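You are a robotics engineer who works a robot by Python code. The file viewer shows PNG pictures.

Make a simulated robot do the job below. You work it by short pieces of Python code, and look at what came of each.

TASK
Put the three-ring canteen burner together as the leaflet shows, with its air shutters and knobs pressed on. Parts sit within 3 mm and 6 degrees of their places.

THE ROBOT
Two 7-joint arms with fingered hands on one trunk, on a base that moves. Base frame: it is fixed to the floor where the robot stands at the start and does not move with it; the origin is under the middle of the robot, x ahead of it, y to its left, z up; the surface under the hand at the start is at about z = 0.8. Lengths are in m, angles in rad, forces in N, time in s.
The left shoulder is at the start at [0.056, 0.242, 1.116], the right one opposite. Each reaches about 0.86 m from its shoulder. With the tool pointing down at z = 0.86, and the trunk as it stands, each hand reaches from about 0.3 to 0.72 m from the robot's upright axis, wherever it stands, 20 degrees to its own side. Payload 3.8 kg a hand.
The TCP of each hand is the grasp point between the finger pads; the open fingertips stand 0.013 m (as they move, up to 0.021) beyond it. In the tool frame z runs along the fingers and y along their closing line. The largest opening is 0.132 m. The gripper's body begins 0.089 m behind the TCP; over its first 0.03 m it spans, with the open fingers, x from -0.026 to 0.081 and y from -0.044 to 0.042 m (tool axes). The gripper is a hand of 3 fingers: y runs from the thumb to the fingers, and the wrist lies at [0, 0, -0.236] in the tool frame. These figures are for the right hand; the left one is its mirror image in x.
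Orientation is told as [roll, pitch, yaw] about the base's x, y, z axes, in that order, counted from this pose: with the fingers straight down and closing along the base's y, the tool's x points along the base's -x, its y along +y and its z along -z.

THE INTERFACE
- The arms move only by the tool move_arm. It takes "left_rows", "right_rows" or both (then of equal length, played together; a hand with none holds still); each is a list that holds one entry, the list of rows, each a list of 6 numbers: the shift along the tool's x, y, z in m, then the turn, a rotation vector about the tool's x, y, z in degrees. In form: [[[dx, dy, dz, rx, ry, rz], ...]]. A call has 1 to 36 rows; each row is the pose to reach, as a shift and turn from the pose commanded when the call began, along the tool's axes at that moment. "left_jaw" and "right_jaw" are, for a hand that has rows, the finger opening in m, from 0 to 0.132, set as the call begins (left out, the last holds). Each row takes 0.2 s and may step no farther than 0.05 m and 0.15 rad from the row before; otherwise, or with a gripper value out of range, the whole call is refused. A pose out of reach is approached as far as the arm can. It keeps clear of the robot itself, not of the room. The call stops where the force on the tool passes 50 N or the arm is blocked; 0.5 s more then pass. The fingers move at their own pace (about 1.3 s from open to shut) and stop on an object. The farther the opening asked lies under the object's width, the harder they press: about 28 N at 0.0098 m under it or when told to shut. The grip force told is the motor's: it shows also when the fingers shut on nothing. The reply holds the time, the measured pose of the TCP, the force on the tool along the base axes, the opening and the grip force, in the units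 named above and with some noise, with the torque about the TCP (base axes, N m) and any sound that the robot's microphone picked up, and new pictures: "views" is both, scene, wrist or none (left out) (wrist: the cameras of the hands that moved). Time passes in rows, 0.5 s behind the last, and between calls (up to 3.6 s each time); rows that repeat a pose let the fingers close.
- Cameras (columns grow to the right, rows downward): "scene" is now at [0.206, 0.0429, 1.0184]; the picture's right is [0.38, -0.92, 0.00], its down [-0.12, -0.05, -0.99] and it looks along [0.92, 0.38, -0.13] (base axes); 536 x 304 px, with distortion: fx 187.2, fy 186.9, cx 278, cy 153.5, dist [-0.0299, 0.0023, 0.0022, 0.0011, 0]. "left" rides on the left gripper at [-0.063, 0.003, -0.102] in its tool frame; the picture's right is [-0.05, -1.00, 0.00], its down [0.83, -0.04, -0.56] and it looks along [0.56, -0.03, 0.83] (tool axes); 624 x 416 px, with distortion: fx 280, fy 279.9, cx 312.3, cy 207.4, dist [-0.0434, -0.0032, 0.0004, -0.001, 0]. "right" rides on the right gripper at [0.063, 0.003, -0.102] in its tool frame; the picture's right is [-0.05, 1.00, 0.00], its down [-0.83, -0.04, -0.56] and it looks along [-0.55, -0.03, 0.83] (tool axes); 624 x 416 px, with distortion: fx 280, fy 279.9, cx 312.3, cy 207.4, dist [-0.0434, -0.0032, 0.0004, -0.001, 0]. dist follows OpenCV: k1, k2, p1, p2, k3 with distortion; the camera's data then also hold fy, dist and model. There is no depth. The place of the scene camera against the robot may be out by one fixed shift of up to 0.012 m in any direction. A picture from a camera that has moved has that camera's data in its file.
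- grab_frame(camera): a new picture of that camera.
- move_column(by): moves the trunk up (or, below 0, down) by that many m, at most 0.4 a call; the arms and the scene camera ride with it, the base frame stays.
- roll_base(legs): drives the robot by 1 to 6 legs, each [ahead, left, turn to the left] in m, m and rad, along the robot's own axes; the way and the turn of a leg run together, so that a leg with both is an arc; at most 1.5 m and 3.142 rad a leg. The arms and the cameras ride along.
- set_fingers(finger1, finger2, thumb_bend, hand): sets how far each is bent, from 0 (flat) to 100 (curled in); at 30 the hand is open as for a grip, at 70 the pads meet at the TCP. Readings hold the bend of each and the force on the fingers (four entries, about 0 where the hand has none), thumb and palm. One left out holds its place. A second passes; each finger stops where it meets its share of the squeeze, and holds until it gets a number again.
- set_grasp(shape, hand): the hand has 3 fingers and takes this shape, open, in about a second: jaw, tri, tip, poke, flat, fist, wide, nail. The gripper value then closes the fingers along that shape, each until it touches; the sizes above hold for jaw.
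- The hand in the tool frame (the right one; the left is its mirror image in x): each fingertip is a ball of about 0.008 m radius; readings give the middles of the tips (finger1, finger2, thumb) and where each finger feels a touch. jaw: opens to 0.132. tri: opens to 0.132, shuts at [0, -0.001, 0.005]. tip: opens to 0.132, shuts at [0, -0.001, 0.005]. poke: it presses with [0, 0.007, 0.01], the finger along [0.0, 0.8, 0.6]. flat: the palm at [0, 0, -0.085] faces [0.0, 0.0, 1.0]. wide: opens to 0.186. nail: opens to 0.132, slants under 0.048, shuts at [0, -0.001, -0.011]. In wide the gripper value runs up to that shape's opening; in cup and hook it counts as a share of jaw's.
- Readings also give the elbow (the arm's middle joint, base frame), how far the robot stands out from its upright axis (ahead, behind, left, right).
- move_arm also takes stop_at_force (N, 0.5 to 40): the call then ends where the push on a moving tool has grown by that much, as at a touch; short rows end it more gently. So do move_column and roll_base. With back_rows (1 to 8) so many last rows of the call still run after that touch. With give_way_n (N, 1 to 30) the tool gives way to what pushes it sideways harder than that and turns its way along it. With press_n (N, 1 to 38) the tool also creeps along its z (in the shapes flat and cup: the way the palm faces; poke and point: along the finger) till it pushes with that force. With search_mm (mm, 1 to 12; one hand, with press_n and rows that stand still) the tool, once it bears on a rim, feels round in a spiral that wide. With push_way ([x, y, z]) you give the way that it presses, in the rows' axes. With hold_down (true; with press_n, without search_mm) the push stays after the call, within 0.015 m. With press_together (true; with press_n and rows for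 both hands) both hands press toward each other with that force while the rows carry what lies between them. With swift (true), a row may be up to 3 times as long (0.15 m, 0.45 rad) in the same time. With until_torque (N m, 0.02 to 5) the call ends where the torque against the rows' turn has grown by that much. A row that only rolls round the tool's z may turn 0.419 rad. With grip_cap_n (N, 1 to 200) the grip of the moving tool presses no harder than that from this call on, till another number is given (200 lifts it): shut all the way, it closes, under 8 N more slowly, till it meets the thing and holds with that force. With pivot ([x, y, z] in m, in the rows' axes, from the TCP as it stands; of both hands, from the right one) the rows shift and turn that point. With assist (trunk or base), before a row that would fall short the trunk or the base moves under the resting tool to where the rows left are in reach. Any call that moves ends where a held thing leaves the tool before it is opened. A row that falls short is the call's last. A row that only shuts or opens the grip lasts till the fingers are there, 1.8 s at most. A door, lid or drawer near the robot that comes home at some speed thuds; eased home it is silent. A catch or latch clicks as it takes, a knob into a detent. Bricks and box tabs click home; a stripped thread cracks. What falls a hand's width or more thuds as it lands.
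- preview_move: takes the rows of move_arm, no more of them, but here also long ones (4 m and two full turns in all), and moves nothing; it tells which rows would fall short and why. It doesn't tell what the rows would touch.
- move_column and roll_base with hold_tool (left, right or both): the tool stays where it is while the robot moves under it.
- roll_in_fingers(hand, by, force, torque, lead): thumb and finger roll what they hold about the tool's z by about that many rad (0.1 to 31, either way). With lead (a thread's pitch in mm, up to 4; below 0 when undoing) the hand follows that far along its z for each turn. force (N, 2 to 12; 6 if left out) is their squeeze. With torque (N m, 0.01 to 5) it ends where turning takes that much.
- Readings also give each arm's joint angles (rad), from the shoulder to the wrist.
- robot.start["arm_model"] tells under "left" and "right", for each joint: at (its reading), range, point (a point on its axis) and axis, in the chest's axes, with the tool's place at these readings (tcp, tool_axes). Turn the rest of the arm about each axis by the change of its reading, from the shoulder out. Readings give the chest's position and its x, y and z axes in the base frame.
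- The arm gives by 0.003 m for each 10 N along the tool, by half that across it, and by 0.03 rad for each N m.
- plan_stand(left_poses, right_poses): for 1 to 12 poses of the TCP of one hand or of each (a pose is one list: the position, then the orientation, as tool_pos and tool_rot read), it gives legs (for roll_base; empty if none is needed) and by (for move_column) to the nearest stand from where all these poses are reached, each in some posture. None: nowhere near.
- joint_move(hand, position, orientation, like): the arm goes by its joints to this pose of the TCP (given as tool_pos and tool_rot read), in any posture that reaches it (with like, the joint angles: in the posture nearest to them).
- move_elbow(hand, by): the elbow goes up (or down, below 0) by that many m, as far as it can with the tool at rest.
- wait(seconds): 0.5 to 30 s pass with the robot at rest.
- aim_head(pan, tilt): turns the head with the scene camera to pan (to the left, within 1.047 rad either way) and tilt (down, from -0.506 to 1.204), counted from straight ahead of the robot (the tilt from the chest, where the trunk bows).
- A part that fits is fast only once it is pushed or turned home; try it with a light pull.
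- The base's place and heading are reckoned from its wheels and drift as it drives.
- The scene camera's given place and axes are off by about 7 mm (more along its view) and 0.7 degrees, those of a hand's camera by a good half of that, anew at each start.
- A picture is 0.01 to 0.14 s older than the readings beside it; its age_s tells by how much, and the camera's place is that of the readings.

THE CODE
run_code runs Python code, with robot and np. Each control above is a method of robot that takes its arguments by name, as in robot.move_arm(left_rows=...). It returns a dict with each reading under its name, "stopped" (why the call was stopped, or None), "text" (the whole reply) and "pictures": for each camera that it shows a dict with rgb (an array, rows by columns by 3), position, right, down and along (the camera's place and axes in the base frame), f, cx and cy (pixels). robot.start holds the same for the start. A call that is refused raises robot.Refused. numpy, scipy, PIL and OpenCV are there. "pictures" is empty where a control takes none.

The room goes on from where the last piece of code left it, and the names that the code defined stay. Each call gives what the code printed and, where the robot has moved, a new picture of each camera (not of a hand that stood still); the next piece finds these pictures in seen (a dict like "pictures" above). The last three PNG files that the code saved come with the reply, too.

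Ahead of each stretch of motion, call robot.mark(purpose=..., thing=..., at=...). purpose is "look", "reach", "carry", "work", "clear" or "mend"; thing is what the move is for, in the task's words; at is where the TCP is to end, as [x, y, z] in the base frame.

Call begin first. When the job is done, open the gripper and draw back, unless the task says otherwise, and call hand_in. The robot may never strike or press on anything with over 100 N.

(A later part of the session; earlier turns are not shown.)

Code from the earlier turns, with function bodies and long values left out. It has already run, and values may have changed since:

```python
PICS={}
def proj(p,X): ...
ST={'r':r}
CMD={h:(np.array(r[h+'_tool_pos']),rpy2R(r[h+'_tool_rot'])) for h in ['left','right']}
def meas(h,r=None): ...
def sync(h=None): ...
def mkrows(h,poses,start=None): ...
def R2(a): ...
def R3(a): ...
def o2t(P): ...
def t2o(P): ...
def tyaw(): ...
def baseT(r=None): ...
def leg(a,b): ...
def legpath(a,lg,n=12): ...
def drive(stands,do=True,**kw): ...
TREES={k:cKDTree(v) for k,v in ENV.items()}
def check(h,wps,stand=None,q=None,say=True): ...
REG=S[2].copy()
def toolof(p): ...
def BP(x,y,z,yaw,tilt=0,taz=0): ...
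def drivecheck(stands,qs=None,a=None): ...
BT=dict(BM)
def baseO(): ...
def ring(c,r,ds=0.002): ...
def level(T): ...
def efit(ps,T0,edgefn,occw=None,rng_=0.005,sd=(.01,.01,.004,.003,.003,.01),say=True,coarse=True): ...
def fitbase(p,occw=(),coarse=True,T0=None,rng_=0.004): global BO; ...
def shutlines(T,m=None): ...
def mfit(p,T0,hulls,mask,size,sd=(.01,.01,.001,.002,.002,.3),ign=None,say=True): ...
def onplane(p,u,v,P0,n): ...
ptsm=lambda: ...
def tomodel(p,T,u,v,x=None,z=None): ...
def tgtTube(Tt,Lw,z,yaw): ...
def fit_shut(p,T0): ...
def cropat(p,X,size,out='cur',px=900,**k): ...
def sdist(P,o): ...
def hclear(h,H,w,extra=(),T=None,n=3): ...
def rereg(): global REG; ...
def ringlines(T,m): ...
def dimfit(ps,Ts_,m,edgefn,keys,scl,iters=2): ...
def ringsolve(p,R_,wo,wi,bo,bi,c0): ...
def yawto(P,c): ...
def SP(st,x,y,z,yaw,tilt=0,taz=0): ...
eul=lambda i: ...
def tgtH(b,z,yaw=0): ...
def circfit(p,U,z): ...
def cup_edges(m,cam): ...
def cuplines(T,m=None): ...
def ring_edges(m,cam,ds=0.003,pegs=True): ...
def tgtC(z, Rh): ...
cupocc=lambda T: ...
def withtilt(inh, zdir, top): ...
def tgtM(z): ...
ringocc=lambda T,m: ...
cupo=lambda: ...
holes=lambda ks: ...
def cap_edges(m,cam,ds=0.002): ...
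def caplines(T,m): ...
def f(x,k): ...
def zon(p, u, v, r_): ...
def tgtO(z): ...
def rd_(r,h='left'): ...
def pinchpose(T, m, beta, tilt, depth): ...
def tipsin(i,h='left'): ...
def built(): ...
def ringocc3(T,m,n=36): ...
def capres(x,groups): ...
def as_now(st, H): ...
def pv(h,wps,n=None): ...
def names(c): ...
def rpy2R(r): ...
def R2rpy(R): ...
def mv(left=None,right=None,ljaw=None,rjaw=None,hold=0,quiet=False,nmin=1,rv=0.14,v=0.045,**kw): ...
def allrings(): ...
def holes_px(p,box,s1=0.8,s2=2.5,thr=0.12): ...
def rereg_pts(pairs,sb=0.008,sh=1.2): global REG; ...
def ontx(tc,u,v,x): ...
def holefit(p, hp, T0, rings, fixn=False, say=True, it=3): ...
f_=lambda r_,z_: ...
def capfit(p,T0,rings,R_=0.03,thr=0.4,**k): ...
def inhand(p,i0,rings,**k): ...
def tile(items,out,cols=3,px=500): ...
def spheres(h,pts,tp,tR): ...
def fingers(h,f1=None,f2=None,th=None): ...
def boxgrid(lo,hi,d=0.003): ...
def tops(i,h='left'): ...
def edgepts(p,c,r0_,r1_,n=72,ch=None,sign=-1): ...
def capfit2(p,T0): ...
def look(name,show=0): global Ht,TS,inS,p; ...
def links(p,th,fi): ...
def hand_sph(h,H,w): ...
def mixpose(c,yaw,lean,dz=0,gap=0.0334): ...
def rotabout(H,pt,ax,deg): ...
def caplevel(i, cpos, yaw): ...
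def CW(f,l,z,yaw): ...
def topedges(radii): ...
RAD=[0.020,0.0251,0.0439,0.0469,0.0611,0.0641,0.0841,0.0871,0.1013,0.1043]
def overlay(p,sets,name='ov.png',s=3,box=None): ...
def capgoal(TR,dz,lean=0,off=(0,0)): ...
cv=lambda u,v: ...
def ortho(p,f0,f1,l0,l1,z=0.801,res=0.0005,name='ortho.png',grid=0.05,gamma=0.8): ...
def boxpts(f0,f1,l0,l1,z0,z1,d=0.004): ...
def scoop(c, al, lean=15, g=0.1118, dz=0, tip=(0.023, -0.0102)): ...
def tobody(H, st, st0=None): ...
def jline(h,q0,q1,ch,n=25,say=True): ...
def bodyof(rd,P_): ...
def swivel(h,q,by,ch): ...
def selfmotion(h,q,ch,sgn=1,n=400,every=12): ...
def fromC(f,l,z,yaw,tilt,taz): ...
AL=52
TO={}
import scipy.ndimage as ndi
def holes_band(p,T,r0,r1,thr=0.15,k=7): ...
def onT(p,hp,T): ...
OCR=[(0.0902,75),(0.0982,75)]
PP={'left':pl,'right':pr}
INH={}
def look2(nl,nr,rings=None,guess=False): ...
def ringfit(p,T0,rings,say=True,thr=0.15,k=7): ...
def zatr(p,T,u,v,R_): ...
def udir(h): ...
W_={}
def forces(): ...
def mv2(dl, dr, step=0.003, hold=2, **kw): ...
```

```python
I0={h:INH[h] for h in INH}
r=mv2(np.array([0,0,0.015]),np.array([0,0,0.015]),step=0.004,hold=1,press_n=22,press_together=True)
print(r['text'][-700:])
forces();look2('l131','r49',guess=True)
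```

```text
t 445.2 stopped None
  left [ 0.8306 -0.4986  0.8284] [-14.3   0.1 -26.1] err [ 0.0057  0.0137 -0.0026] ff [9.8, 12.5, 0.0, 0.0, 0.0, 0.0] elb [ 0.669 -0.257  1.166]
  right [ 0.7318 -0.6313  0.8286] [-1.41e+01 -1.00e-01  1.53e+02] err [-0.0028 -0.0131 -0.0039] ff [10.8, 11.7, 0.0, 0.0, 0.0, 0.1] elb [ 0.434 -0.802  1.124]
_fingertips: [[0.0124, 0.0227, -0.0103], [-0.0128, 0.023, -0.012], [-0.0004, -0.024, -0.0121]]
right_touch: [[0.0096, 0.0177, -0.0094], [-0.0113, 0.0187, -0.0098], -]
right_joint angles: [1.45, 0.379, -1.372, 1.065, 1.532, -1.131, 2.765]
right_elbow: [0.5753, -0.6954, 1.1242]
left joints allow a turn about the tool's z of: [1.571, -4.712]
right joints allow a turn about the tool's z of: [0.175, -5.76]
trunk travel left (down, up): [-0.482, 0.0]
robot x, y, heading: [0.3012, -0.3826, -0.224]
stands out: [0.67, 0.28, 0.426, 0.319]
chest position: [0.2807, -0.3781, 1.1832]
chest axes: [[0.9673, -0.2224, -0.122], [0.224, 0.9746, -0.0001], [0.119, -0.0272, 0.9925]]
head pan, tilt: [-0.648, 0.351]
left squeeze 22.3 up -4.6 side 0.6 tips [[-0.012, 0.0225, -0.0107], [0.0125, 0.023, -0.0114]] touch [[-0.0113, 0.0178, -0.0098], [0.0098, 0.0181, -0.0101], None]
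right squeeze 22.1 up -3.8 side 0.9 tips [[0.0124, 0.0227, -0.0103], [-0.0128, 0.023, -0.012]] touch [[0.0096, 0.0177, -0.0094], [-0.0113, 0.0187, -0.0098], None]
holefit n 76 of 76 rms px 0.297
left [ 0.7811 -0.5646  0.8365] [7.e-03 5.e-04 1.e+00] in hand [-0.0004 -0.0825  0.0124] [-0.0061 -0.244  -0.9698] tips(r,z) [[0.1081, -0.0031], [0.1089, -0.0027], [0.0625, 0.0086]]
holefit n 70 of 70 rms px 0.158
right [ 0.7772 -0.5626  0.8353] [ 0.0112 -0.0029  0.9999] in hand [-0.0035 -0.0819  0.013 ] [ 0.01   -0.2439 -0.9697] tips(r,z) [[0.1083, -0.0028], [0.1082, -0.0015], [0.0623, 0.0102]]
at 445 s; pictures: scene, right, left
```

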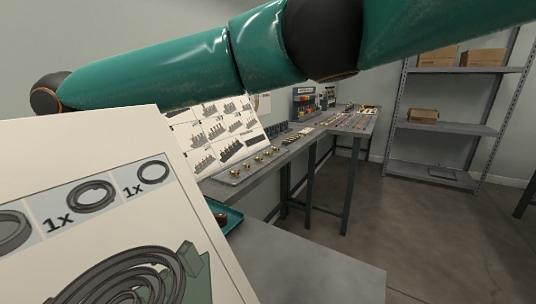

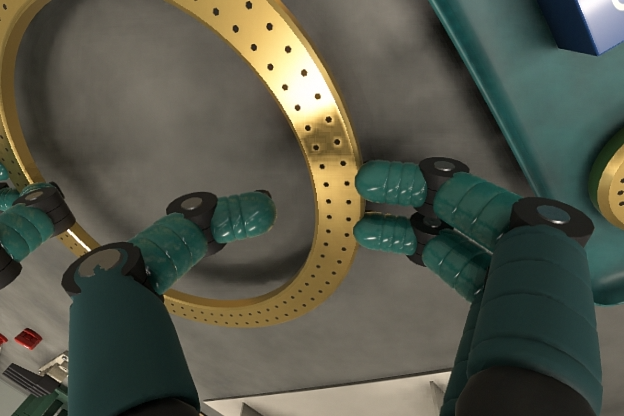

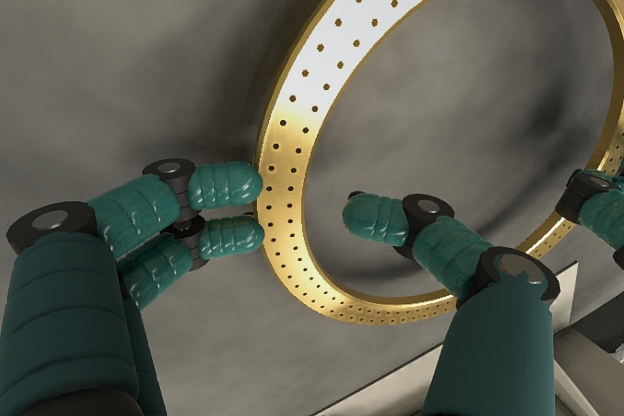

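```python
def ringc(): return (TO['left'][0]+TO['right'][0])/2
def rigid(c0,c1,dyaw,src=None):
    src=src or CMD;Rz=R3(np.radians(dyaw));return {h:(c1+Rz@(src[h][0]-c0),Rz@src[h][1]) for h in ('left','right')}
c0=ringc();print('ring body',bodyof(ST['r'],c0).round(3),'axis body',AL-baseT()[2])
dy=90-(AL-baseT()[2])
cA=c0+[0,0,0.06];cB_=BP(0.505,0.11,0.955,0)[0]
MS={h:meas(h) for h in PP}
qs={}
for h in PP:
    qs[h]=check(h,[rigid(c0,cA,2,MS)[h],rigid(c0,cB_,dy,MS)[h]])
ROUTE=[[0.205,-0.29,-2],[0.11,-0.20,10],[0.055,-0.09,10],[0.055,0.14,4],[0.075,0.238,0.5]]
drivecheck(ROUTE,qs=qs);drive(ROUTE,do=False)
a=baseT()
for b in ROUTE:
    best=9
    for s_ in legpath(a,leg(a,b),8):
        cc=R2(np.radians(s_[2]))@[0.505,0.11]+s_[:2];P_=np.array([[cc[0]+0.1044*np.cos(t),cc[1]+0.1044*np.sin(t),0.945] for t in np.linspace(0,6.28,36)])
        best=min(best,min(T_.query(P_)[0].min() for T_ in TREES.values()))
    print(b,'ring at',cc.round(3),'clear',round(best,3));a=np.array(b,float)
```

```text
ring body [0.553 0.116 0.836] axis body 76.31078205803558
left err max 0.0000/0.000 end 0.0000 q [ 1.73  1.09 -1.72  1.55 -1.11  1.08 -0.9 ] elbowT [ 0.655 -0.169  1.265] {'leaflet': (0.055, 'upper'), 'backwall': (0.107, 'cam')}
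right err max 0.0000/0.000 end 0.0000 q [ 1.59  0.53 -1.28  1.29  1.66 -1.33  2.64] elbowT [ 0.425 -0.836  1.186] {'leaflet': (0.044, 'fore'), 'tray': (0.041, 'f+1')}
arms on the drive: {('left', 'leaflet'): (0.107, 'upper'), ('right', 'leaflet'): (0.046, 'elbow'), ('left', 'rack'): (0.097, 'f-0'), ('left', 'leftwall'): (0.106, 'elbow')}
leg [-0.057  0.143  0.389] min clearance table, mailer [0.013 0.108]
leg [-0.089  0.097  0.209] min clearance table, mailer [0.046 0.091]
leg [-0.035  0.118  0.   ] min clearance table, mailer [0.139 0.073]
leg [ 0.028  0.228 -0.105] min clearance table, mailer [0.194 0.036]
leg [ 0.024  0.097 -0.061] min clearance table, mailer [0.176 0.037]
[0.205, -0.29, -2] ring at [ 0.714 -0.198] clear 0.133
[0.11, -0.2, 10] ring at [ 0.588 -0.004] clear 0.095
[0.055, -0.09, 10] ring at [0.533 0.106] clear 0.095
[0.055, 0.14, 4] ring at [0.551 0.285] clear 0.101
[0.075, 0.238, 0.5] ring at [0.579 0.352] clear 0.106
at 445 s; pictures: none, as the robot has not moved
```

```python
def mv3(paths,hold=1,**kw):
    # paths: {hand:[poses]} equal length, one row each
    a={h+'_rows':[mkrows(h,ps+[ps[-1]]*hold)] for h,ps in paths.items()}
    r=robot.move_arm(**a,**kw);ST['r']=r;print('t',r['time_s'],'stopped',r['stopped'])
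    if r['stopped']: print('!! CMD stale')
    else: CMD.update({h:ps[-1] for h,ps in paths.items()})
    for h in paths: print(' ',h,o2t(meas(h)[0]).round(4),np.degrees(r[h+'_tool_rot']).round(1),'err',(meas(h)[0]-CMD[h][0]).round(4),'ff',r[h+'_finger forces'],'elb',o2t(r[h+'_elbow']).round(3))
    return r
cB_=BP(0.505,0.11,0.968,0)[0];n=12;P3={'left':[],'right':[]}
for i in range(1,n+1):
    s=i/n;s=s*s*(3-2*s);hz=s**1.7
    c1=np.r_[c0[:2]+(cB_-c0)[:2]*hz,c0[2]+(cB_-c0)[2]*s];Rg=rigid(c0,c1,dy*hz)
    for h in P3:P3[h].append(Rg[h])
r=mv3(P3,press_n=22,press_together=True)
forces();look2('l132','r50',guess=True);drivecheck(ROUTE)
```

```text
t 448.2 stopped None
  left [ 0.768  -0.4748  0.9585] [-14.2   0.3 -12.4] err [ 0.003   0.0137 -0.0046] ff [8.8, 14.0, 0.0, 0.0, 0.0, 0.0] elb [ 0.655 -0.167  1.266]
  right [ 0.7018 -0.6251  0.9621] [-1.430e+01 -1.000e-01  1.666e+02] err [-0.0009 -0.0128 -0.0025] ff [11.4, 11.4, 0.0, 0.1, 0.0, 0.0] elb [ 0.424 -0.839  1.19 ]
left squeeze 22.5 up -4.0 side -0.1 tips [[-0.012, 0.0225, -0.0107], [0.0125, 0.023, -0.0114]] touch [[-0.0116, 0.0184, -0.0104], [0.0092, 0.0179, -0.0099], None]
right squeeze 23.0 up -4.2 side 0.0 tips [[0.0124, 0.0227, -0.0103], [-0.0128, 0.023, -0.012]] touch [[0.0091, 0.0188, -0.0101], [-0.0112, 0.0179, -0.0103], None]
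holefit n 65 of 65 rms px 0.330
left [ 0.7336 -0.5499  0.967 ] [0.0083 0.0186 0.9998] in hand [ 0.0011 -0.0828  0.0108] [-2.000e-04 -2.257e-01 -9.742e-01] tips(r,z) [[0.1082, -0.0029], [0.1087, -0.0023], [0.0623, 0.0081]]
holefit n 71 of 71 rms px 0.158
right [ 0.7308 -0.55    0.9665] [0.0139 0.0148 0.9998] in hand [-0.0019 -0.0811  0.0151] [ 0.0101 -0.2601 -0.9655] tips(r,z) [[0.1078, -0.0023], [0.1081, -0.001], [0.0623, 0.0114]]
arms on the drive: {('left', 'leaflet'): (0.107, 'upper'), ('right', 'leaflet'): (0.048, 'elbow'), ('left', 'rack'): (0.106, 'f-0'), ('left', 'leftwall'): (0.105, 'elbow')}
at 448 s; pictures: scene, right, left
```

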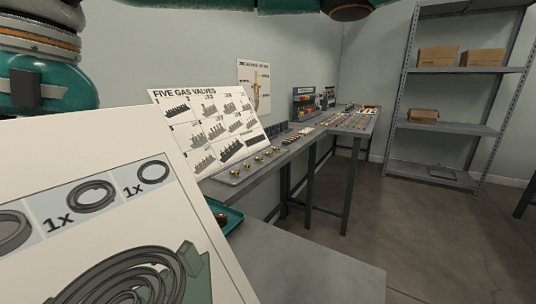

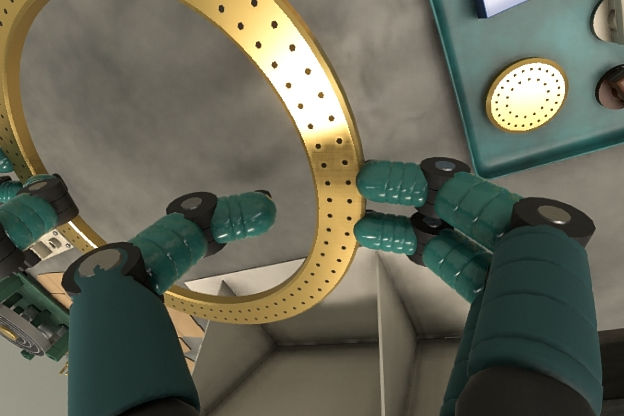

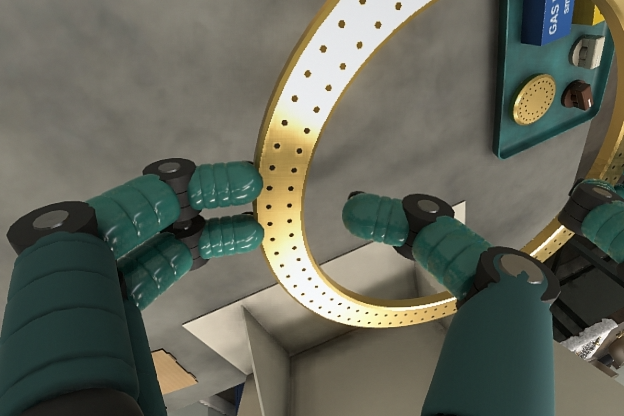

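```python
def drivekeep(stands,**kw):
    off={h:(meas(h)[1].T@(CMD[h][0]-meas(h)[0]),meas(h)[1].T@CMD[h][1]) for h in CMD}
    r=drive(stands,**kw)
    for h in off:
        m=meas(h);CMD[h]=(m[0]+m[1]@off[h][0],m[1]@off[h][1])
    return r
r=drivekeep(ROUTE[:1])
forces();look2('l133','r51',guess=True);drivecheck(ROUTE[1:])
```

```text
leg [-0.057  0.143  0.389] min clearance table, mailer [0.013 0.108]
t 450.7 stopped: None | base [0.2457, -0.2411, 0.159] chest [0.2275, -0.2442, 1.1828]
left pos [0.7171, 0.0309, 0.9575] rot [-14.3   0.3   9.7] F [-4.3, 22.3, -4.6] M [-0.18, -0.06, -0.04] w 0.0298 g 0.0 q [1.728, 1.093, -1.686, 1.548, -1.119, 1.119, -0.888] elb [0.4531, 0.2229, 1.2664]
right pos [0.7439, -0.1316, 0.9618] rot [ -14.2   -0.2 -171.3] F [4.3, -21.5, -3.4] M [0.18, 0.09, 0.01] w 0.0304 g 0.0 q [1.588, 0.539, -1.234, 1.311, 1.649, -1.365, 2.656] elb [0.6289, -0.4602, 1.1911]
  >> left_touch: [[-0.011, 0.0188, -0.0104], [0.0103, 0.0188, -0.0101], -]
  >> right_touch: [[0.0102, 0.0178, -0.0105], [-0.011, 0.0178, -0.0101], -]
stand (table coords) [ 0.201 -0.292 -2.366]
left squeeze 22.7 up -4.6 side 0.7 tips [[-0.012, 0.0225, -0.0107], [0.0125, 0.023, -0.0114]] touch [[-0.011, 0.0188, -0.0104], [0.0103, 0.0188, -0.0101], None]
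right squeeze 21.9 up -3.4 side 0.8 tips [[0.0124, 0.0227, -0.0103], [-0.0128, 0.023, -0.012]] touch [[0.0102, 0.0178, -0.0105], [-0.011, 0.0178, -0.0101], None]
holefit n 70 of 70 rms px 0.221
left [ 0.7139 -0.2013  0.9678] [0.0114 0.0195 0.9997] in hand [ 0.0009 -0.0827  0.0107] [-0.0087 -0.2273 -0.9738] tips(r,z) [[0.108, -0.003], [0.1085, -0.0026], [0.0621, 0.0079]]
holefit n 72 of 72 rms px 0.162
right [ 0.7112 -0.2012  0.9672] [0.0161 0.0207 0.9997] in hand [-0.0019 -0.0812  0.0154] [ 0.018  -0.2615 -0.965 ] tips(r,z) [[0.1079, -0.0021], [0.1083, -0.001], [0.0624, 0.0116]]
arms on the drive: {('right', 'leaflet'): (0.048, 'elbow'), ('left', 'rack'): (0.106, 'f-0'), ('left', 'leftwall'): (0.104, 'elbow')}
at 451 s; pictures: scene, right, left
```

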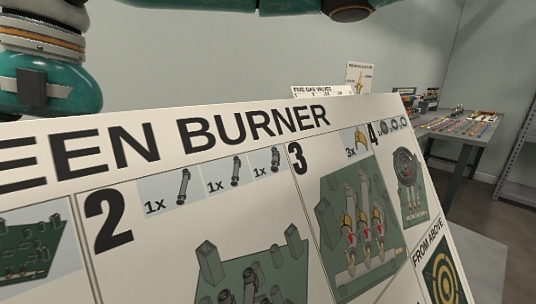

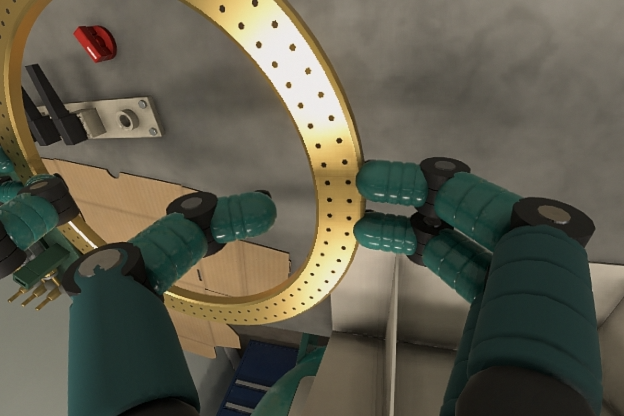

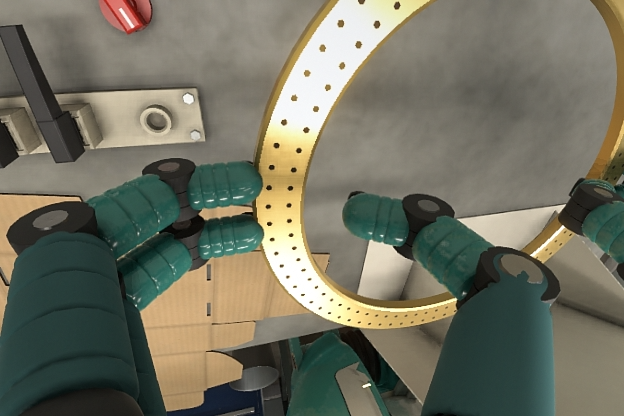

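```python
ROUTE[-1]=[0.075,0.232,0.3]
r=drivekeep(ROUTE[1:])
forces();look2('l134','r52',guess=True)
```

```text
leg [-0.085  0.098  0.216] min clearance table, mailer [0.05  0.093]
leg [-0.035  0.118  0.   ] min clearance table, mailer [0.139 0.073]
leg [ 0.028  0.228 -0.105] min clearance table, mailer [0.194 0.036]
leg [ 0.023  0.091 -0.065] min clearance table, mailer [0.176 0.036]
t 457.1 stopped: None | base [0.0171, 0.2498, 0.209] chest [-0.0006, 0.2458, 1.1825]
left pos [0.4732, 0.5453, 0.9568] rot [-14.5   0.5  12.5] F [-5.5, 21.9, -4.7] M [-0.18, -0.04, -0.05] w 0.0297 g 0.1 q [1.724, 1.094, -1.682, 1.546, -1.115, 1.119, -0.895] elb [0.1991, 0.7271, 1.2666]
right pos [0.5106, 0.3849, 0.9609] rot [ -14.2   -0.2 -168.4] F [6.0, -21.4, -3.2] M [0.17, 0.05, 0.0] w 0.0302 g 0.1 q [1.588, 0.538, -1.234, 1.311, 1.649, -1.363, 2.656] elb [0.4149, 0.0487, 1.1903]
  >> left_touch: [[-0.0111, 0.0184, -0.0088], [0.0095, 0.0193, -0.01], -]
  >> right_touch: [[0.0102, 0.0186, -0.0091], [-0.011, 0.0178, -0.0094], -]
stand (table coords) [0.075 0.235 0.498]
left squeeze 22.6 up -4.7 side 0.8 tips [[-0.012, 0.0225, -0.0107], [0.0125, 0.023, -0.0114]] touch [[-0.0111, 0.0184, -0.0088], [0.0095, 0.0193, -0.01], None]
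right squeeze 22.2 up -3.2 side 1.4 tips [[0.0124, 0.0227, -0.0103], [-0.0128, 0.023, -0.012]] touch [[0.0102, 0.0186, -0.0091], [-0.011, 0.0178, -0.0094], None]
holefit n 73 of 73 rms px 0.255
left [0.5826 0.3503 0.9671] [0.0097 0.022  0.9997] in hand [ 0.0006 -0.0826  0.0114] [-0.0074 -0.23   -0.9732] tips(r,z) [[0.1081, -0.0025], [0.1086, -0.0021], [0.0622, 0.0094]]
holefit n 77 of 77 rms px 0.136
right [0.5785 0.3505 0.9649] [0.015  0.0237 0.9996] in hand [-0.0021 -0.0809  0.0159] [ 0.0189 -0.263  -0.9646] tips(r,z) [[0.1079, -0.0017], [0.1081, -0.0006], [0.0623, 0.0121]]
at 457 s; pictures: scene, right, left
```

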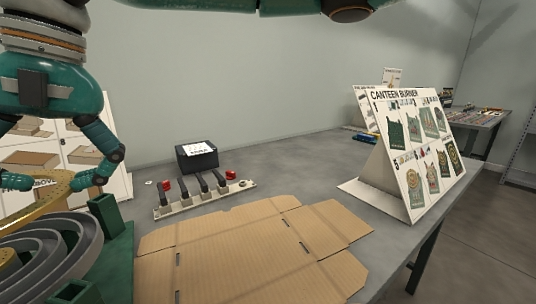

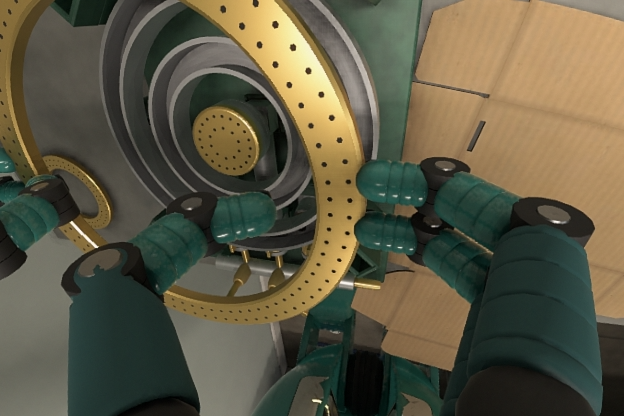

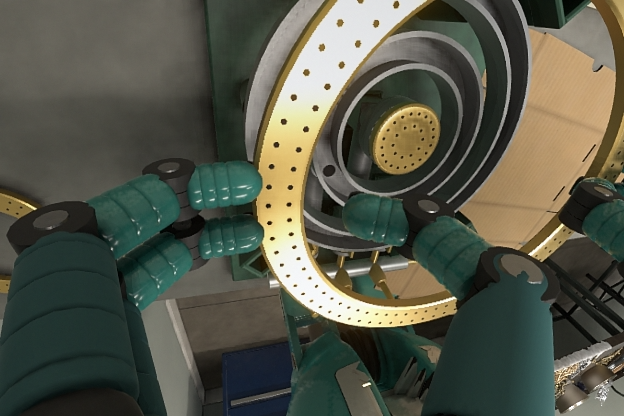

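```python
def colmask(p):
    g=ndi.median_filter(p['rgb'].astype(float),size=(3,3,1));R_,G_,B_=g[...,0],g[...,1],g[...,2]
    brass=((R_-B_)/(R_+B_+20)>0.16)&(G_>0.65*R_)|(g.min(2)>225);teal=((G_-R_)/(G_+R_+20)>0.2)&(B_>0.8*G_)
    return ndi.binary_dilation(ndi.binary_closing(ndi.binary_opening(brass|teal,iterations=1),iterations=3),iterations=3)
def topfit(p,T0,radii,rng_=0.008,sd=(.01,.01,.004,.01,.01,.0001),mask=None):
    M=colmask(p) if mask is None else mask;T=T0
    for k in range(2):
        E=np.vstack([ring([0,0,0],r_,0.002) for r_ in radii]);U=np.round(proj(p,E[:,:3]@T[1].T+T[0])).astype(int)
        ok=(U[:,0]>1)&(U[:,0]<622)&(U[:,1]>1)&(U[:,1]<414);ok[ok]=~M[U[ok,1],U[ok,0]];E=E[ok]
        T=efit([p],T,lambda cam:(E,[]),rng_=rng_ if k==0 else 0.001,sd=sd,say=k==1)
    return T
TRh={}
for h in PP:
    TRh[h]=topfit(PP[h],(t2o([0.579,0.348,0.8905]),np.eye(3)),RAD[2:],rng_=0.014)
    print(h,o2t(TRh[h][0]).round(4),TRh[h][1][:,2].round(4),'cap-seat',(TO[h][0]-TRh[h][0]).round(4))
    overlay(PP[h],[(efit.items[0][1],(255,0,0))],name='ov_%s.png'%h,box=(80,0,560,280),s=3)
```

```text
efit n 837 score 0.805 shift mm [0. 0. 0.] rot deg [0.03 0.02 0.  ]
left [0.5804 0.3482 0.8919] [ 0.006  -0.0067  1.    ] cap-seat [0.0018 0.0025 0.0752]
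efit n 955 score 0.792 shift mm [-0.   0.  -0.1] rot deg [ 0.04 -0.   -0.  ]
right [0.5757 0.3489 0.8891] [ 0.0033 -0.0069  1.    ] cap-seat [0.0025 0.0022 0.0758]
at 457 s; pictures: ov_left.png, ov_right.png
```

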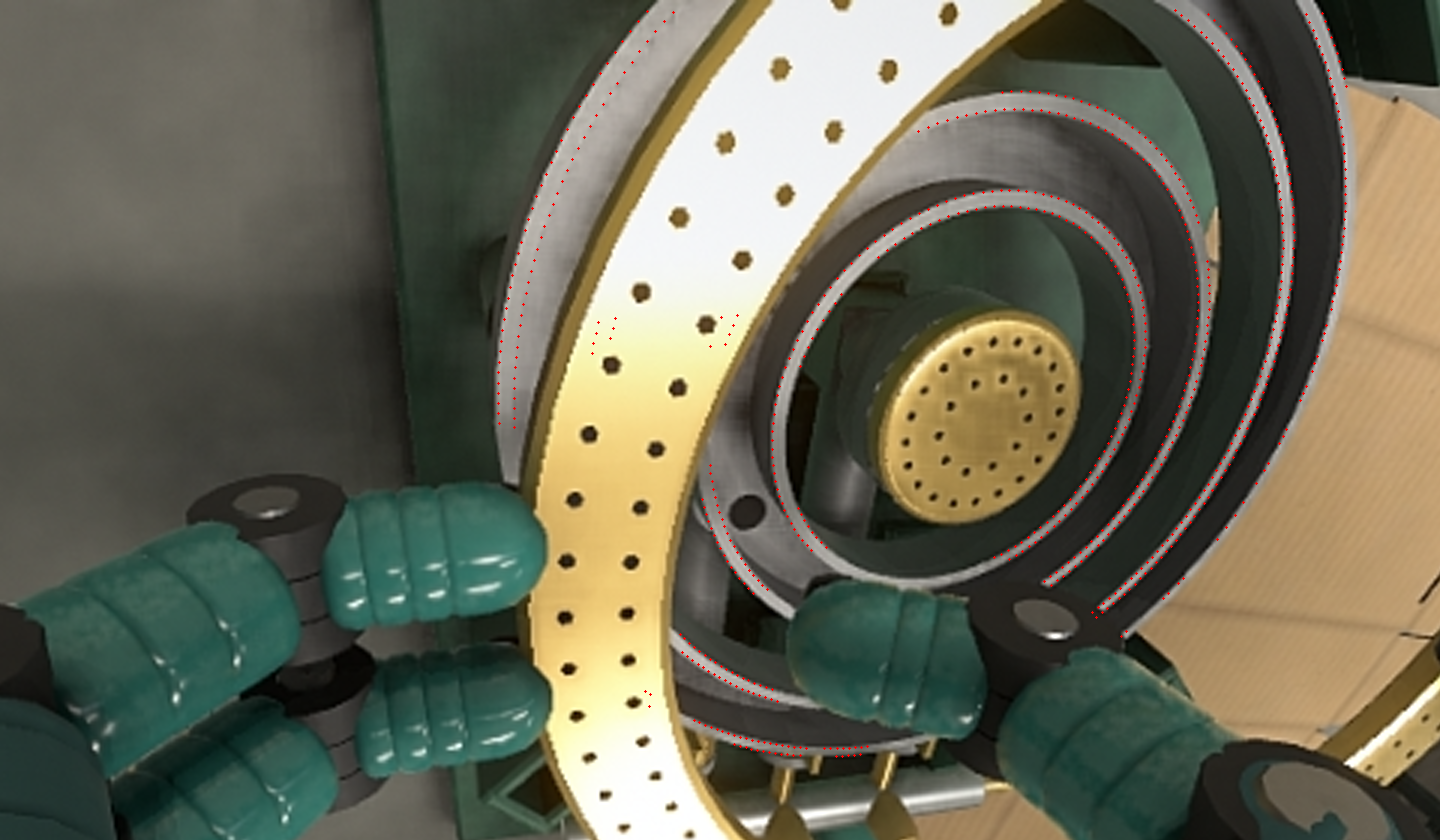

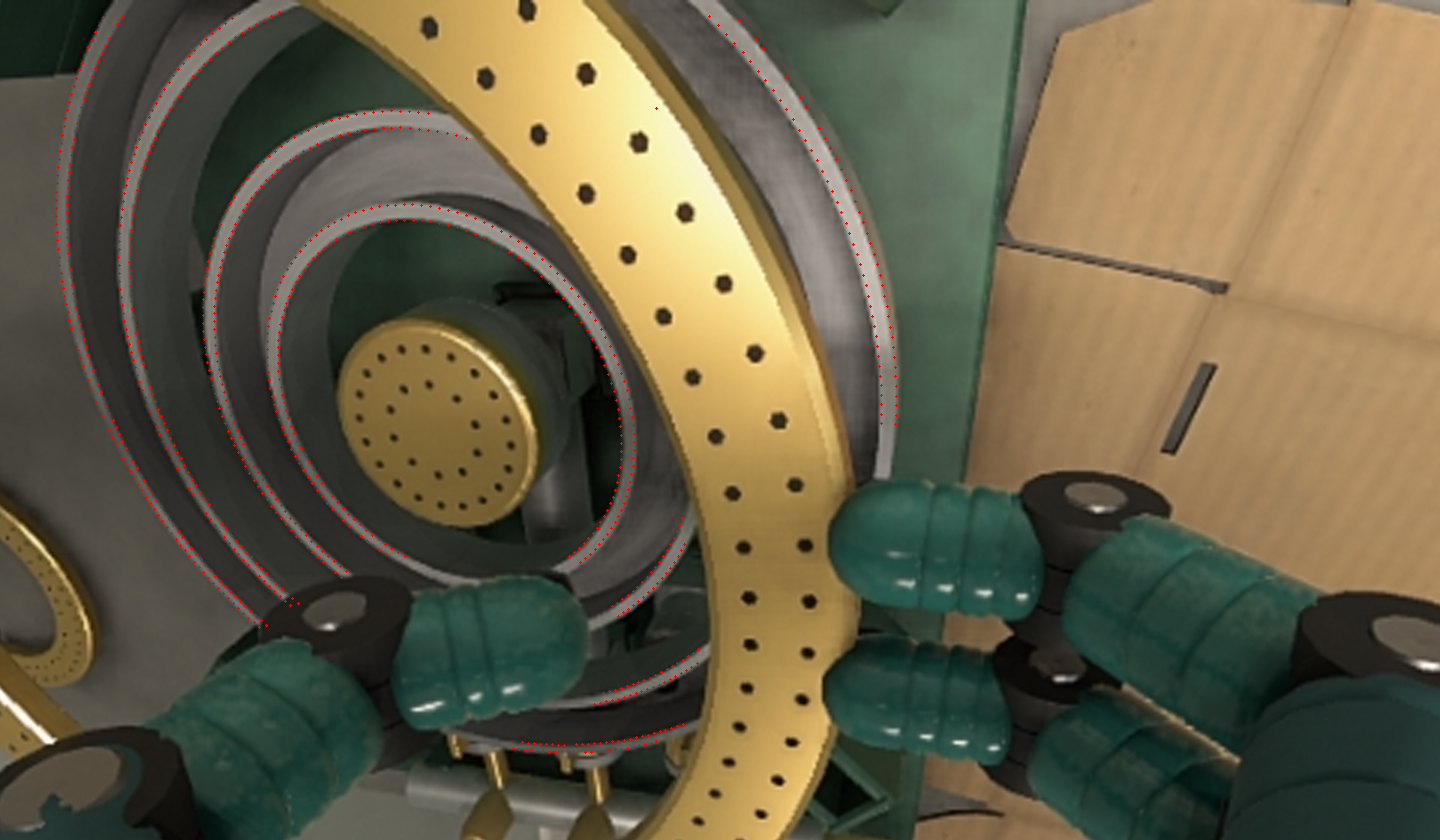

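```python
def relseat():
    d=np.mean([TO[h][0]-TRh[h][0] for h in PP],0);n_=np.mean([TO[h][1][:,2]-TRh[h][1][:,2] for h in PP],0);return d,n_
def toseat(ztop,n,hold=1,**kw):
    d,n_=relseat();P3={}
    for h in PP:
        D=np.array([-d[0],-d[1],ztop-d[2]+(n_@udir(h))*0.108])
        P3[h]=[(CMD[h][0]+D*[min(1,1.5*s),min(1,1.5*s),s*(2-s) if n>3 else s],CMD[h][1]) for s in np.arange(1,n+1)/n]
    return mv3(P3,hold=hold,**kw)
def lookseat(nl,nr,radii=RAD[2:]):
    look2(nl,nr,guess=True)
    for h in PP:
        TRh[h]=topfit(PP[h],(TRh[h][0],TRh[h][1]),radii,rng_=0.003)
        print(h,o2t(TRh[h][0]).round(4),TRh[h][1][:,2].round(4),'cap-seat',(TO[h][0]-TRh[h][0]).round(4),(TO[h][1][:,2]-TRh[h][1][:,2]).round(4))
r=toseat(0.015,7,press_n=22,press_together=True);forces()
lookseat('l135','r53')
```

```text
t 459.2 stopped None
  left [0.5786 0.4304 0.9001] [-14.4   0.4  12.4] err [-0.0022  0.0122 -0.0038] ff [8.9, 13.8, 0.0, 0.0, 0.0, 0.1] elb [0.357 0.66  1.236]
  right [0.5832 0.2666 0.8973] [-1.410e+01 -1.000e-01 -1.685e+02] err [ 0.0051 -0.0126 -0.0026] ff [12.3, 10.1, 0.1, 0.0, 0.1, 0.0] elb [ 0.418 -0.044  1.154]
left squeeze 21.7 up -4.0 side 0.1 tips [[-0.012, 0.0225, -0.0107], [0.0125, 0.023, -0.0114]] touch [[-0.0117, 0.0173, -0.0101], [0.0108, 0.0181, -0.0102], None]
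right squeeze 22.4 up -4.8 side -0.0 tips [[0.0124, 0.0227, -0.0103], [-0.0128, 0.023, -0.012]] touch [[0.0104, 0.0182, -0.0102], [-0.0112, 0.0177, -0.0105], None]
holefit n 51 of 51 rms px 0.321
left [0.5801 0.35   0.9063] [-0.0121 -0.0114  0.9999] in hand [ 0.0002 -0.0821  0.014 ] [ 0.0207 -0.2572 -0.9661] tips(r,z) [[0.1081, -0.0032], [0.1088, -0.0022], [0.0627, 0.0097]]
holefit n 70 of 70 rms px 0.171
right [0.5764 0.3485 0.9044] [-0.0026 -0.0152  0.9999] in hand [-0.0026 -0.082   0.0121] [-0.0058 -0.2287 -0.9735] tips(r,z) [[0.1081, -0.0022], [0.1082, -0.0005], [0.0621, 0.0103]]
efit n 695 score 0.746 shift mm [ 0.  -0.1 -0.1] rot deg [-0.03 -0.05 -0.  ]
left [0.5801 0.3501 0.8909] [ 0.005  -0.0051  1.    ] cap-seat [-0.     -0.0001  0.0154] [-0.017  -0.0063 -0.0001]
efit n 729 score 0.745 shift mm [ 0. -0.  0.] rot deg [-0.01 -0.    0.  ]
right [0.5763 0.3487 0.8893] [ 0.0042 -0.0036  1.    ] cap-seat [ 0.0002 -0.0002  0.0152] [-0.0069 -0.0115 -0.0001]
at 459 s; pictures: scene, right, left
```

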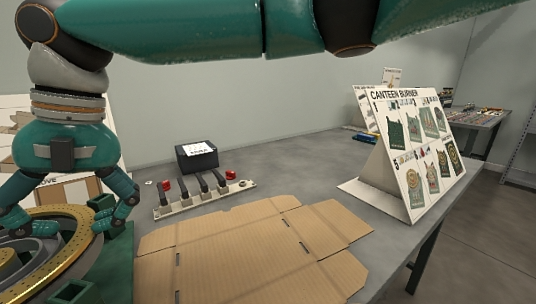

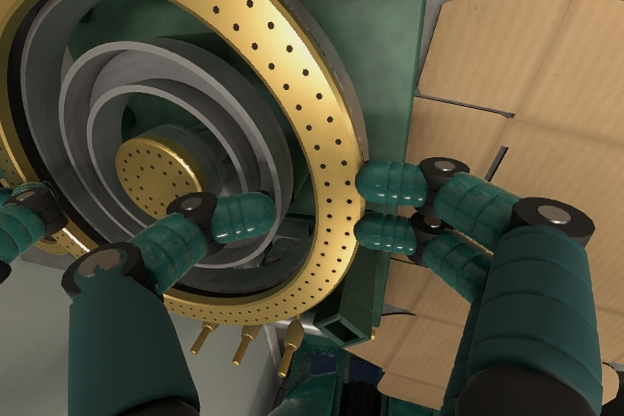

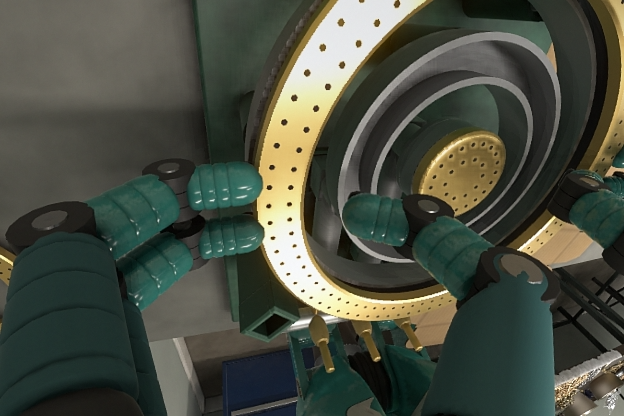

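```python
r=toseat(0.005,4,hold=2);forces()
lookseat('l136','r54',RAD[2:6])
```

```text
t 460.8 stopped None
  left [0.5782 0.4314 0.8916] [-14.3   0.4  12.4] err [-0.0026  0.013  -0.0013] ff [11.0, 16.5, 0.1, 0.0, 0.0, 0.1] elb [0.357 0.66  1.233]
  right [0.5814 0.2671 0.8907] [ -14.     0.2 -168.4] err [ 0.0034 -0.0126  0.0004] ff [12.9, 14.2, 0.0, 0.0, 0.1, 0.0] elb [ 0.418 -0.04   1.148]
left squeeze 22.5 up 0.9 side 1.6 tips [[-0.012, 0.0225, -0.0107], [0.0125, 0.023, -0.0114]] touch [[-0.0097, 0.017, -0.0083], [0.0103, 0.0184, -0.0093], None]
right squeeze 22.7 up 1.2 side 2.0 tips [[0.0124, 0.0227, -0.0103], [-0.0122, 0.0231, -0.0119]] touch [[0.0098, 0.0183, -0.009], [-0.0097, 0.0181, -0.0089], None]
holefit n 71 of 71 rms px 0.282
left [0.5803 0.3487 0.8996] [2.8e-03 5.0e-04 1.0e+00] in hand [ 0.0006 -0.0827  0.0129] [ 0.0035 -0.2464 -0.9692] tips(r,z) [[0.1085, -0.0031], [0.1091, -0.0024], [0.0629, 0.0092]]
holefit n 73 of 73 rms px 0.210
right [0.5768 0.3497 0.8973] [ 7.e-03 -8.e-04  1.e+00] in hand [-0.0021 -0.0822  0.0129] [ 0.0088 -0.2391 -0.971 ] tips(r,z) [[0.1083, -0.0025], [0.1086, -0.0012], [0.0625, 0.0103]]
efit n 446 score 0.862 shift mm [-0.   0.1  0. ] rot deg [-0.01 -0.07  0.  ]
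left [0.5802 0.3484 0.8918] [-0.0018  0.001   1.    ] cap-seat [0.     0.0003 0.0079] [ 0.0046 -0.0006 -0.    ]
efit n 460 score 0.804 shift mm [ 0. -0.  0.] rot deg [-0.   -0.01 -0.  ]
right [0.5765 0.3494 0.8895] [ 2.1e-03 -4.0e-04  1.0e+00] cap-seat [0.0002 0.0004 0.0079] [ 0.0049 -0.0004 -0.    ]
at 461 s; pictures: scene, right, left
```

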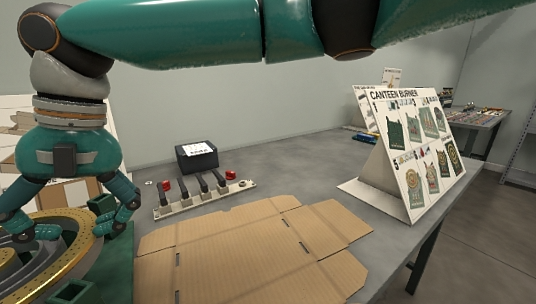

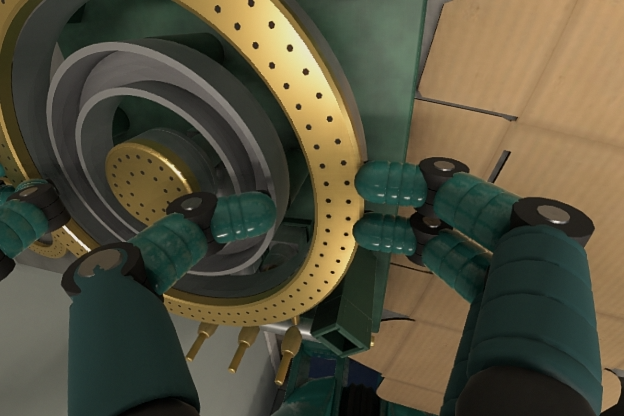

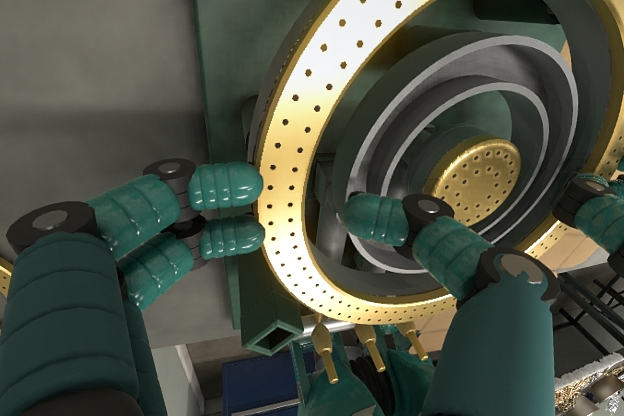

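```python
robot.mark(purpose='clear',thing='outer cap',at=list(map(float,meas('left')[0]+udir('left')*0.01+[0,0,0.06])))
r=mv2(udir('left')*0.0235,udir('right')*0.0235,step=0.004,hold=1);forces()
lookseat('l137','r55',RAD[2:6])
```

```text
t 463.2 stopped None
  left [0.5785 0.444  0.8943] [-15.    0.2  12.1] err [0.     0.0024 0.0014] ff [0.0, 0.0, 0.0, 0.0, 0.0, 0.0] elb [0.353 0.668 1.232]
  right [0.5803 0.2554 0.8921] [-1.500e+01 -1.000e-01 -1.677e+02] err [-0.0003 -0.0013  0.0018] ff [0.0, 0.1, 0.1, 0.0, 0.1, 0.0] elb [ 0.417 -0.054  1.148]
left squeeze -1.1 up -0.3 side -0.2 tips [[-0.012, 0.0225, -0.0107], [0.0115, 0.0217, -0.0112]] touch None
right squeeze 0.2 up -0.4 side 0.1 tips [[0.0124, 0.0227, -0.0103], [-0.0124, 0.022, -0.0111]] touch None
holefit n 10 of 10 rms px 0.394
left [0.5808 0.3589 0.9055] [-0.0316  0.0107  0.9994] in hand [-0.0002 -0.0853  0.0114] [ 0.0305 -0.2429 -0.9696] tips(r,z) [[0.1105, -0.0051], [0.1099, -0.0037], [0.0654, 0.008]]
holefit n 17 of 17 rms px 0.401
right [0.5764 0.3389 0.8998] [ 0.03   -0.0232  0.9993] in hand [ 0.0007 -0.0838  0.0141] [ 0.0221 -0.2298 -0.973 ] tips(r,z) [[0.1098, -0.0005], [0.1095, -0.0001], [0.0642, 0.0117]]
efit n 443 score 0.868 shift mm [ 0. -0. -0.] rot deg [-0.03  0.    0.  ]
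left [0.5805 0.348  0.8914] [-0.0021  0.0046  1.    ] cap-seat [-0.0019  0.0107  0.0141] [-0.0295  0.0061 -0.0005]
efit n 445 score 0.810 shift mm [-0.  0. -0.] rot deg [0.01 0.01 0.  ]
right [0.5766 0.3485 0.8896] [ 0.0037 -0.0031  1.    ] cap-seat [ 0.0017 -0.0095  0.0102] [ 0.0263 -0.0201 -0.0007]
at 463 s; pictures: scene, right, left
```

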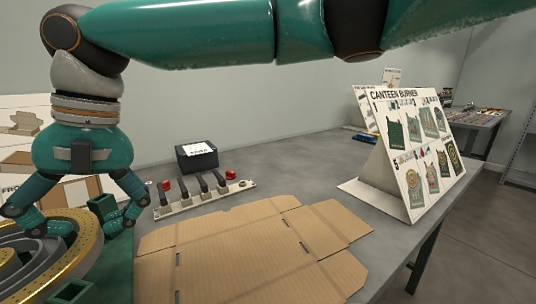

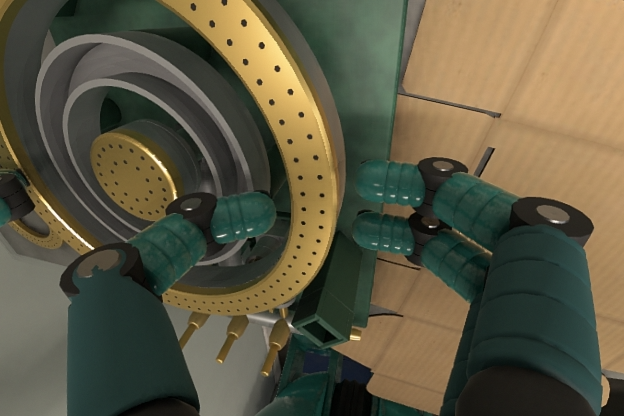

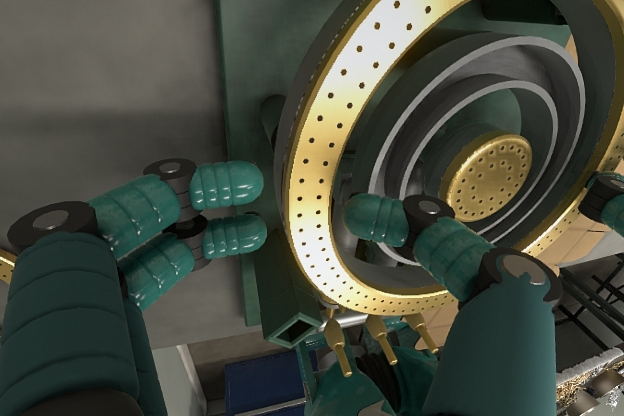

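```python
for h in PP:
    TO[h]=ringfit(PP[h],(TRh[h][0]+[0,0,0.007],np.eye(3)),OCR,k=9);H=toolof(PP[h]);INH[h]=(H[1].T@(TO[h][0]-H[0]),H[1].T@TO[h][1])
    print(h,'cap-seat',(TO[h][0]-TRh[h][0]).round(4),(TO[h][1][:,2]-TRh[h][1][:,2]).round(4),tipsin(INH[h],h))
# re-register on the burner
p=PICS['l134'];BO=(np.r_[TRh['left'][0][:2],0.8165],level(baseO())[1]);fitbase(p,allrings(),rng_=0.003);print(o2t(BO[0]).round(4),np.degrees(np.arctan2(BO[1][1,0],BO[1][0,0]))-tyaw(),np.degrees(BT['yaw']))
overlay(p,[(efit.items[0][1],(255,0,0))],s=2)
```

```text
holefit n 76 of 76 rms px 0.215
left cap-seat [-0.0007  0.0003  0.0075] [ 0.0001 -0.0044  0.    ] [[0.121, 0.0], [0.1201, 0.0008], [0.076, 0.0135]]
holefit n 73 of 73 rms px 0.116
right cap-seat [-0.0003 -0.0005  0.0074] [-0.0008  0.0017  0.    ] [[0.119, -0.0009], [0.1187, 0.0001], [0.0738, 0.0128]]
efit n 972 score 0.403 shift mm [-0.3  0.9  0.2] rot deg [ 0.18 -0.09 -0.43]
[0.5802 0.3488 0.8167] -0.5054139138038991 -0.07242459642102374
at 463 s; pictures: ov.png
```

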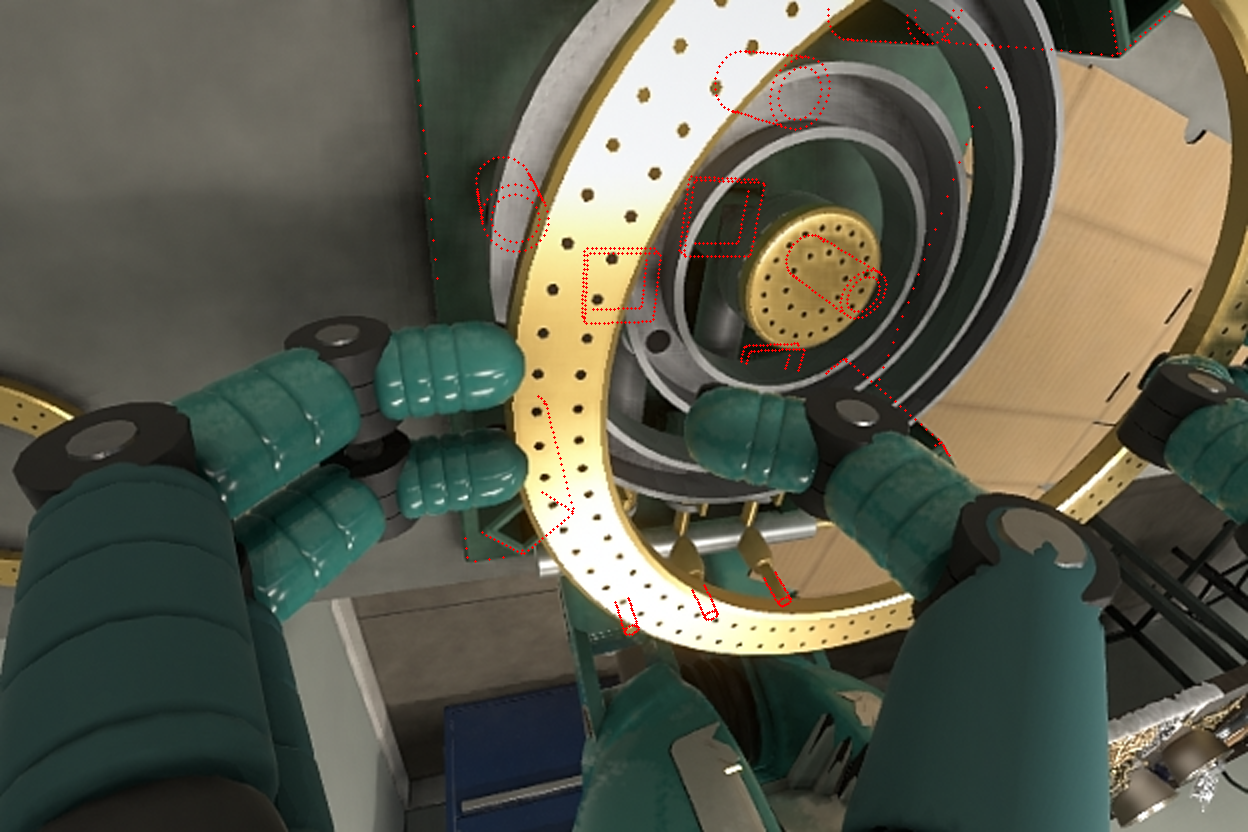

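```python
REG1=REG.copy();rereg()
tile([('l133',(0,0,312,208)),('r51',(0,0,312,208)),('l124',(140,290,340,416)),('l119',(130,290,350,416))],'post',cols=2,px=800)
tile([(k,(0,0,PICS[k]['rgb'].shape[1],PICS[k]['rgb'].shape[0])) for k in ('lf1','lf2','l70','l71')],'post2',cols=2,px=800)
```

```text
REG [ 0.0073 -0.0074 -0.024 ] stand [0.071 0.234 0.931]
at 463 s; pictures: post.png, post2.png
```

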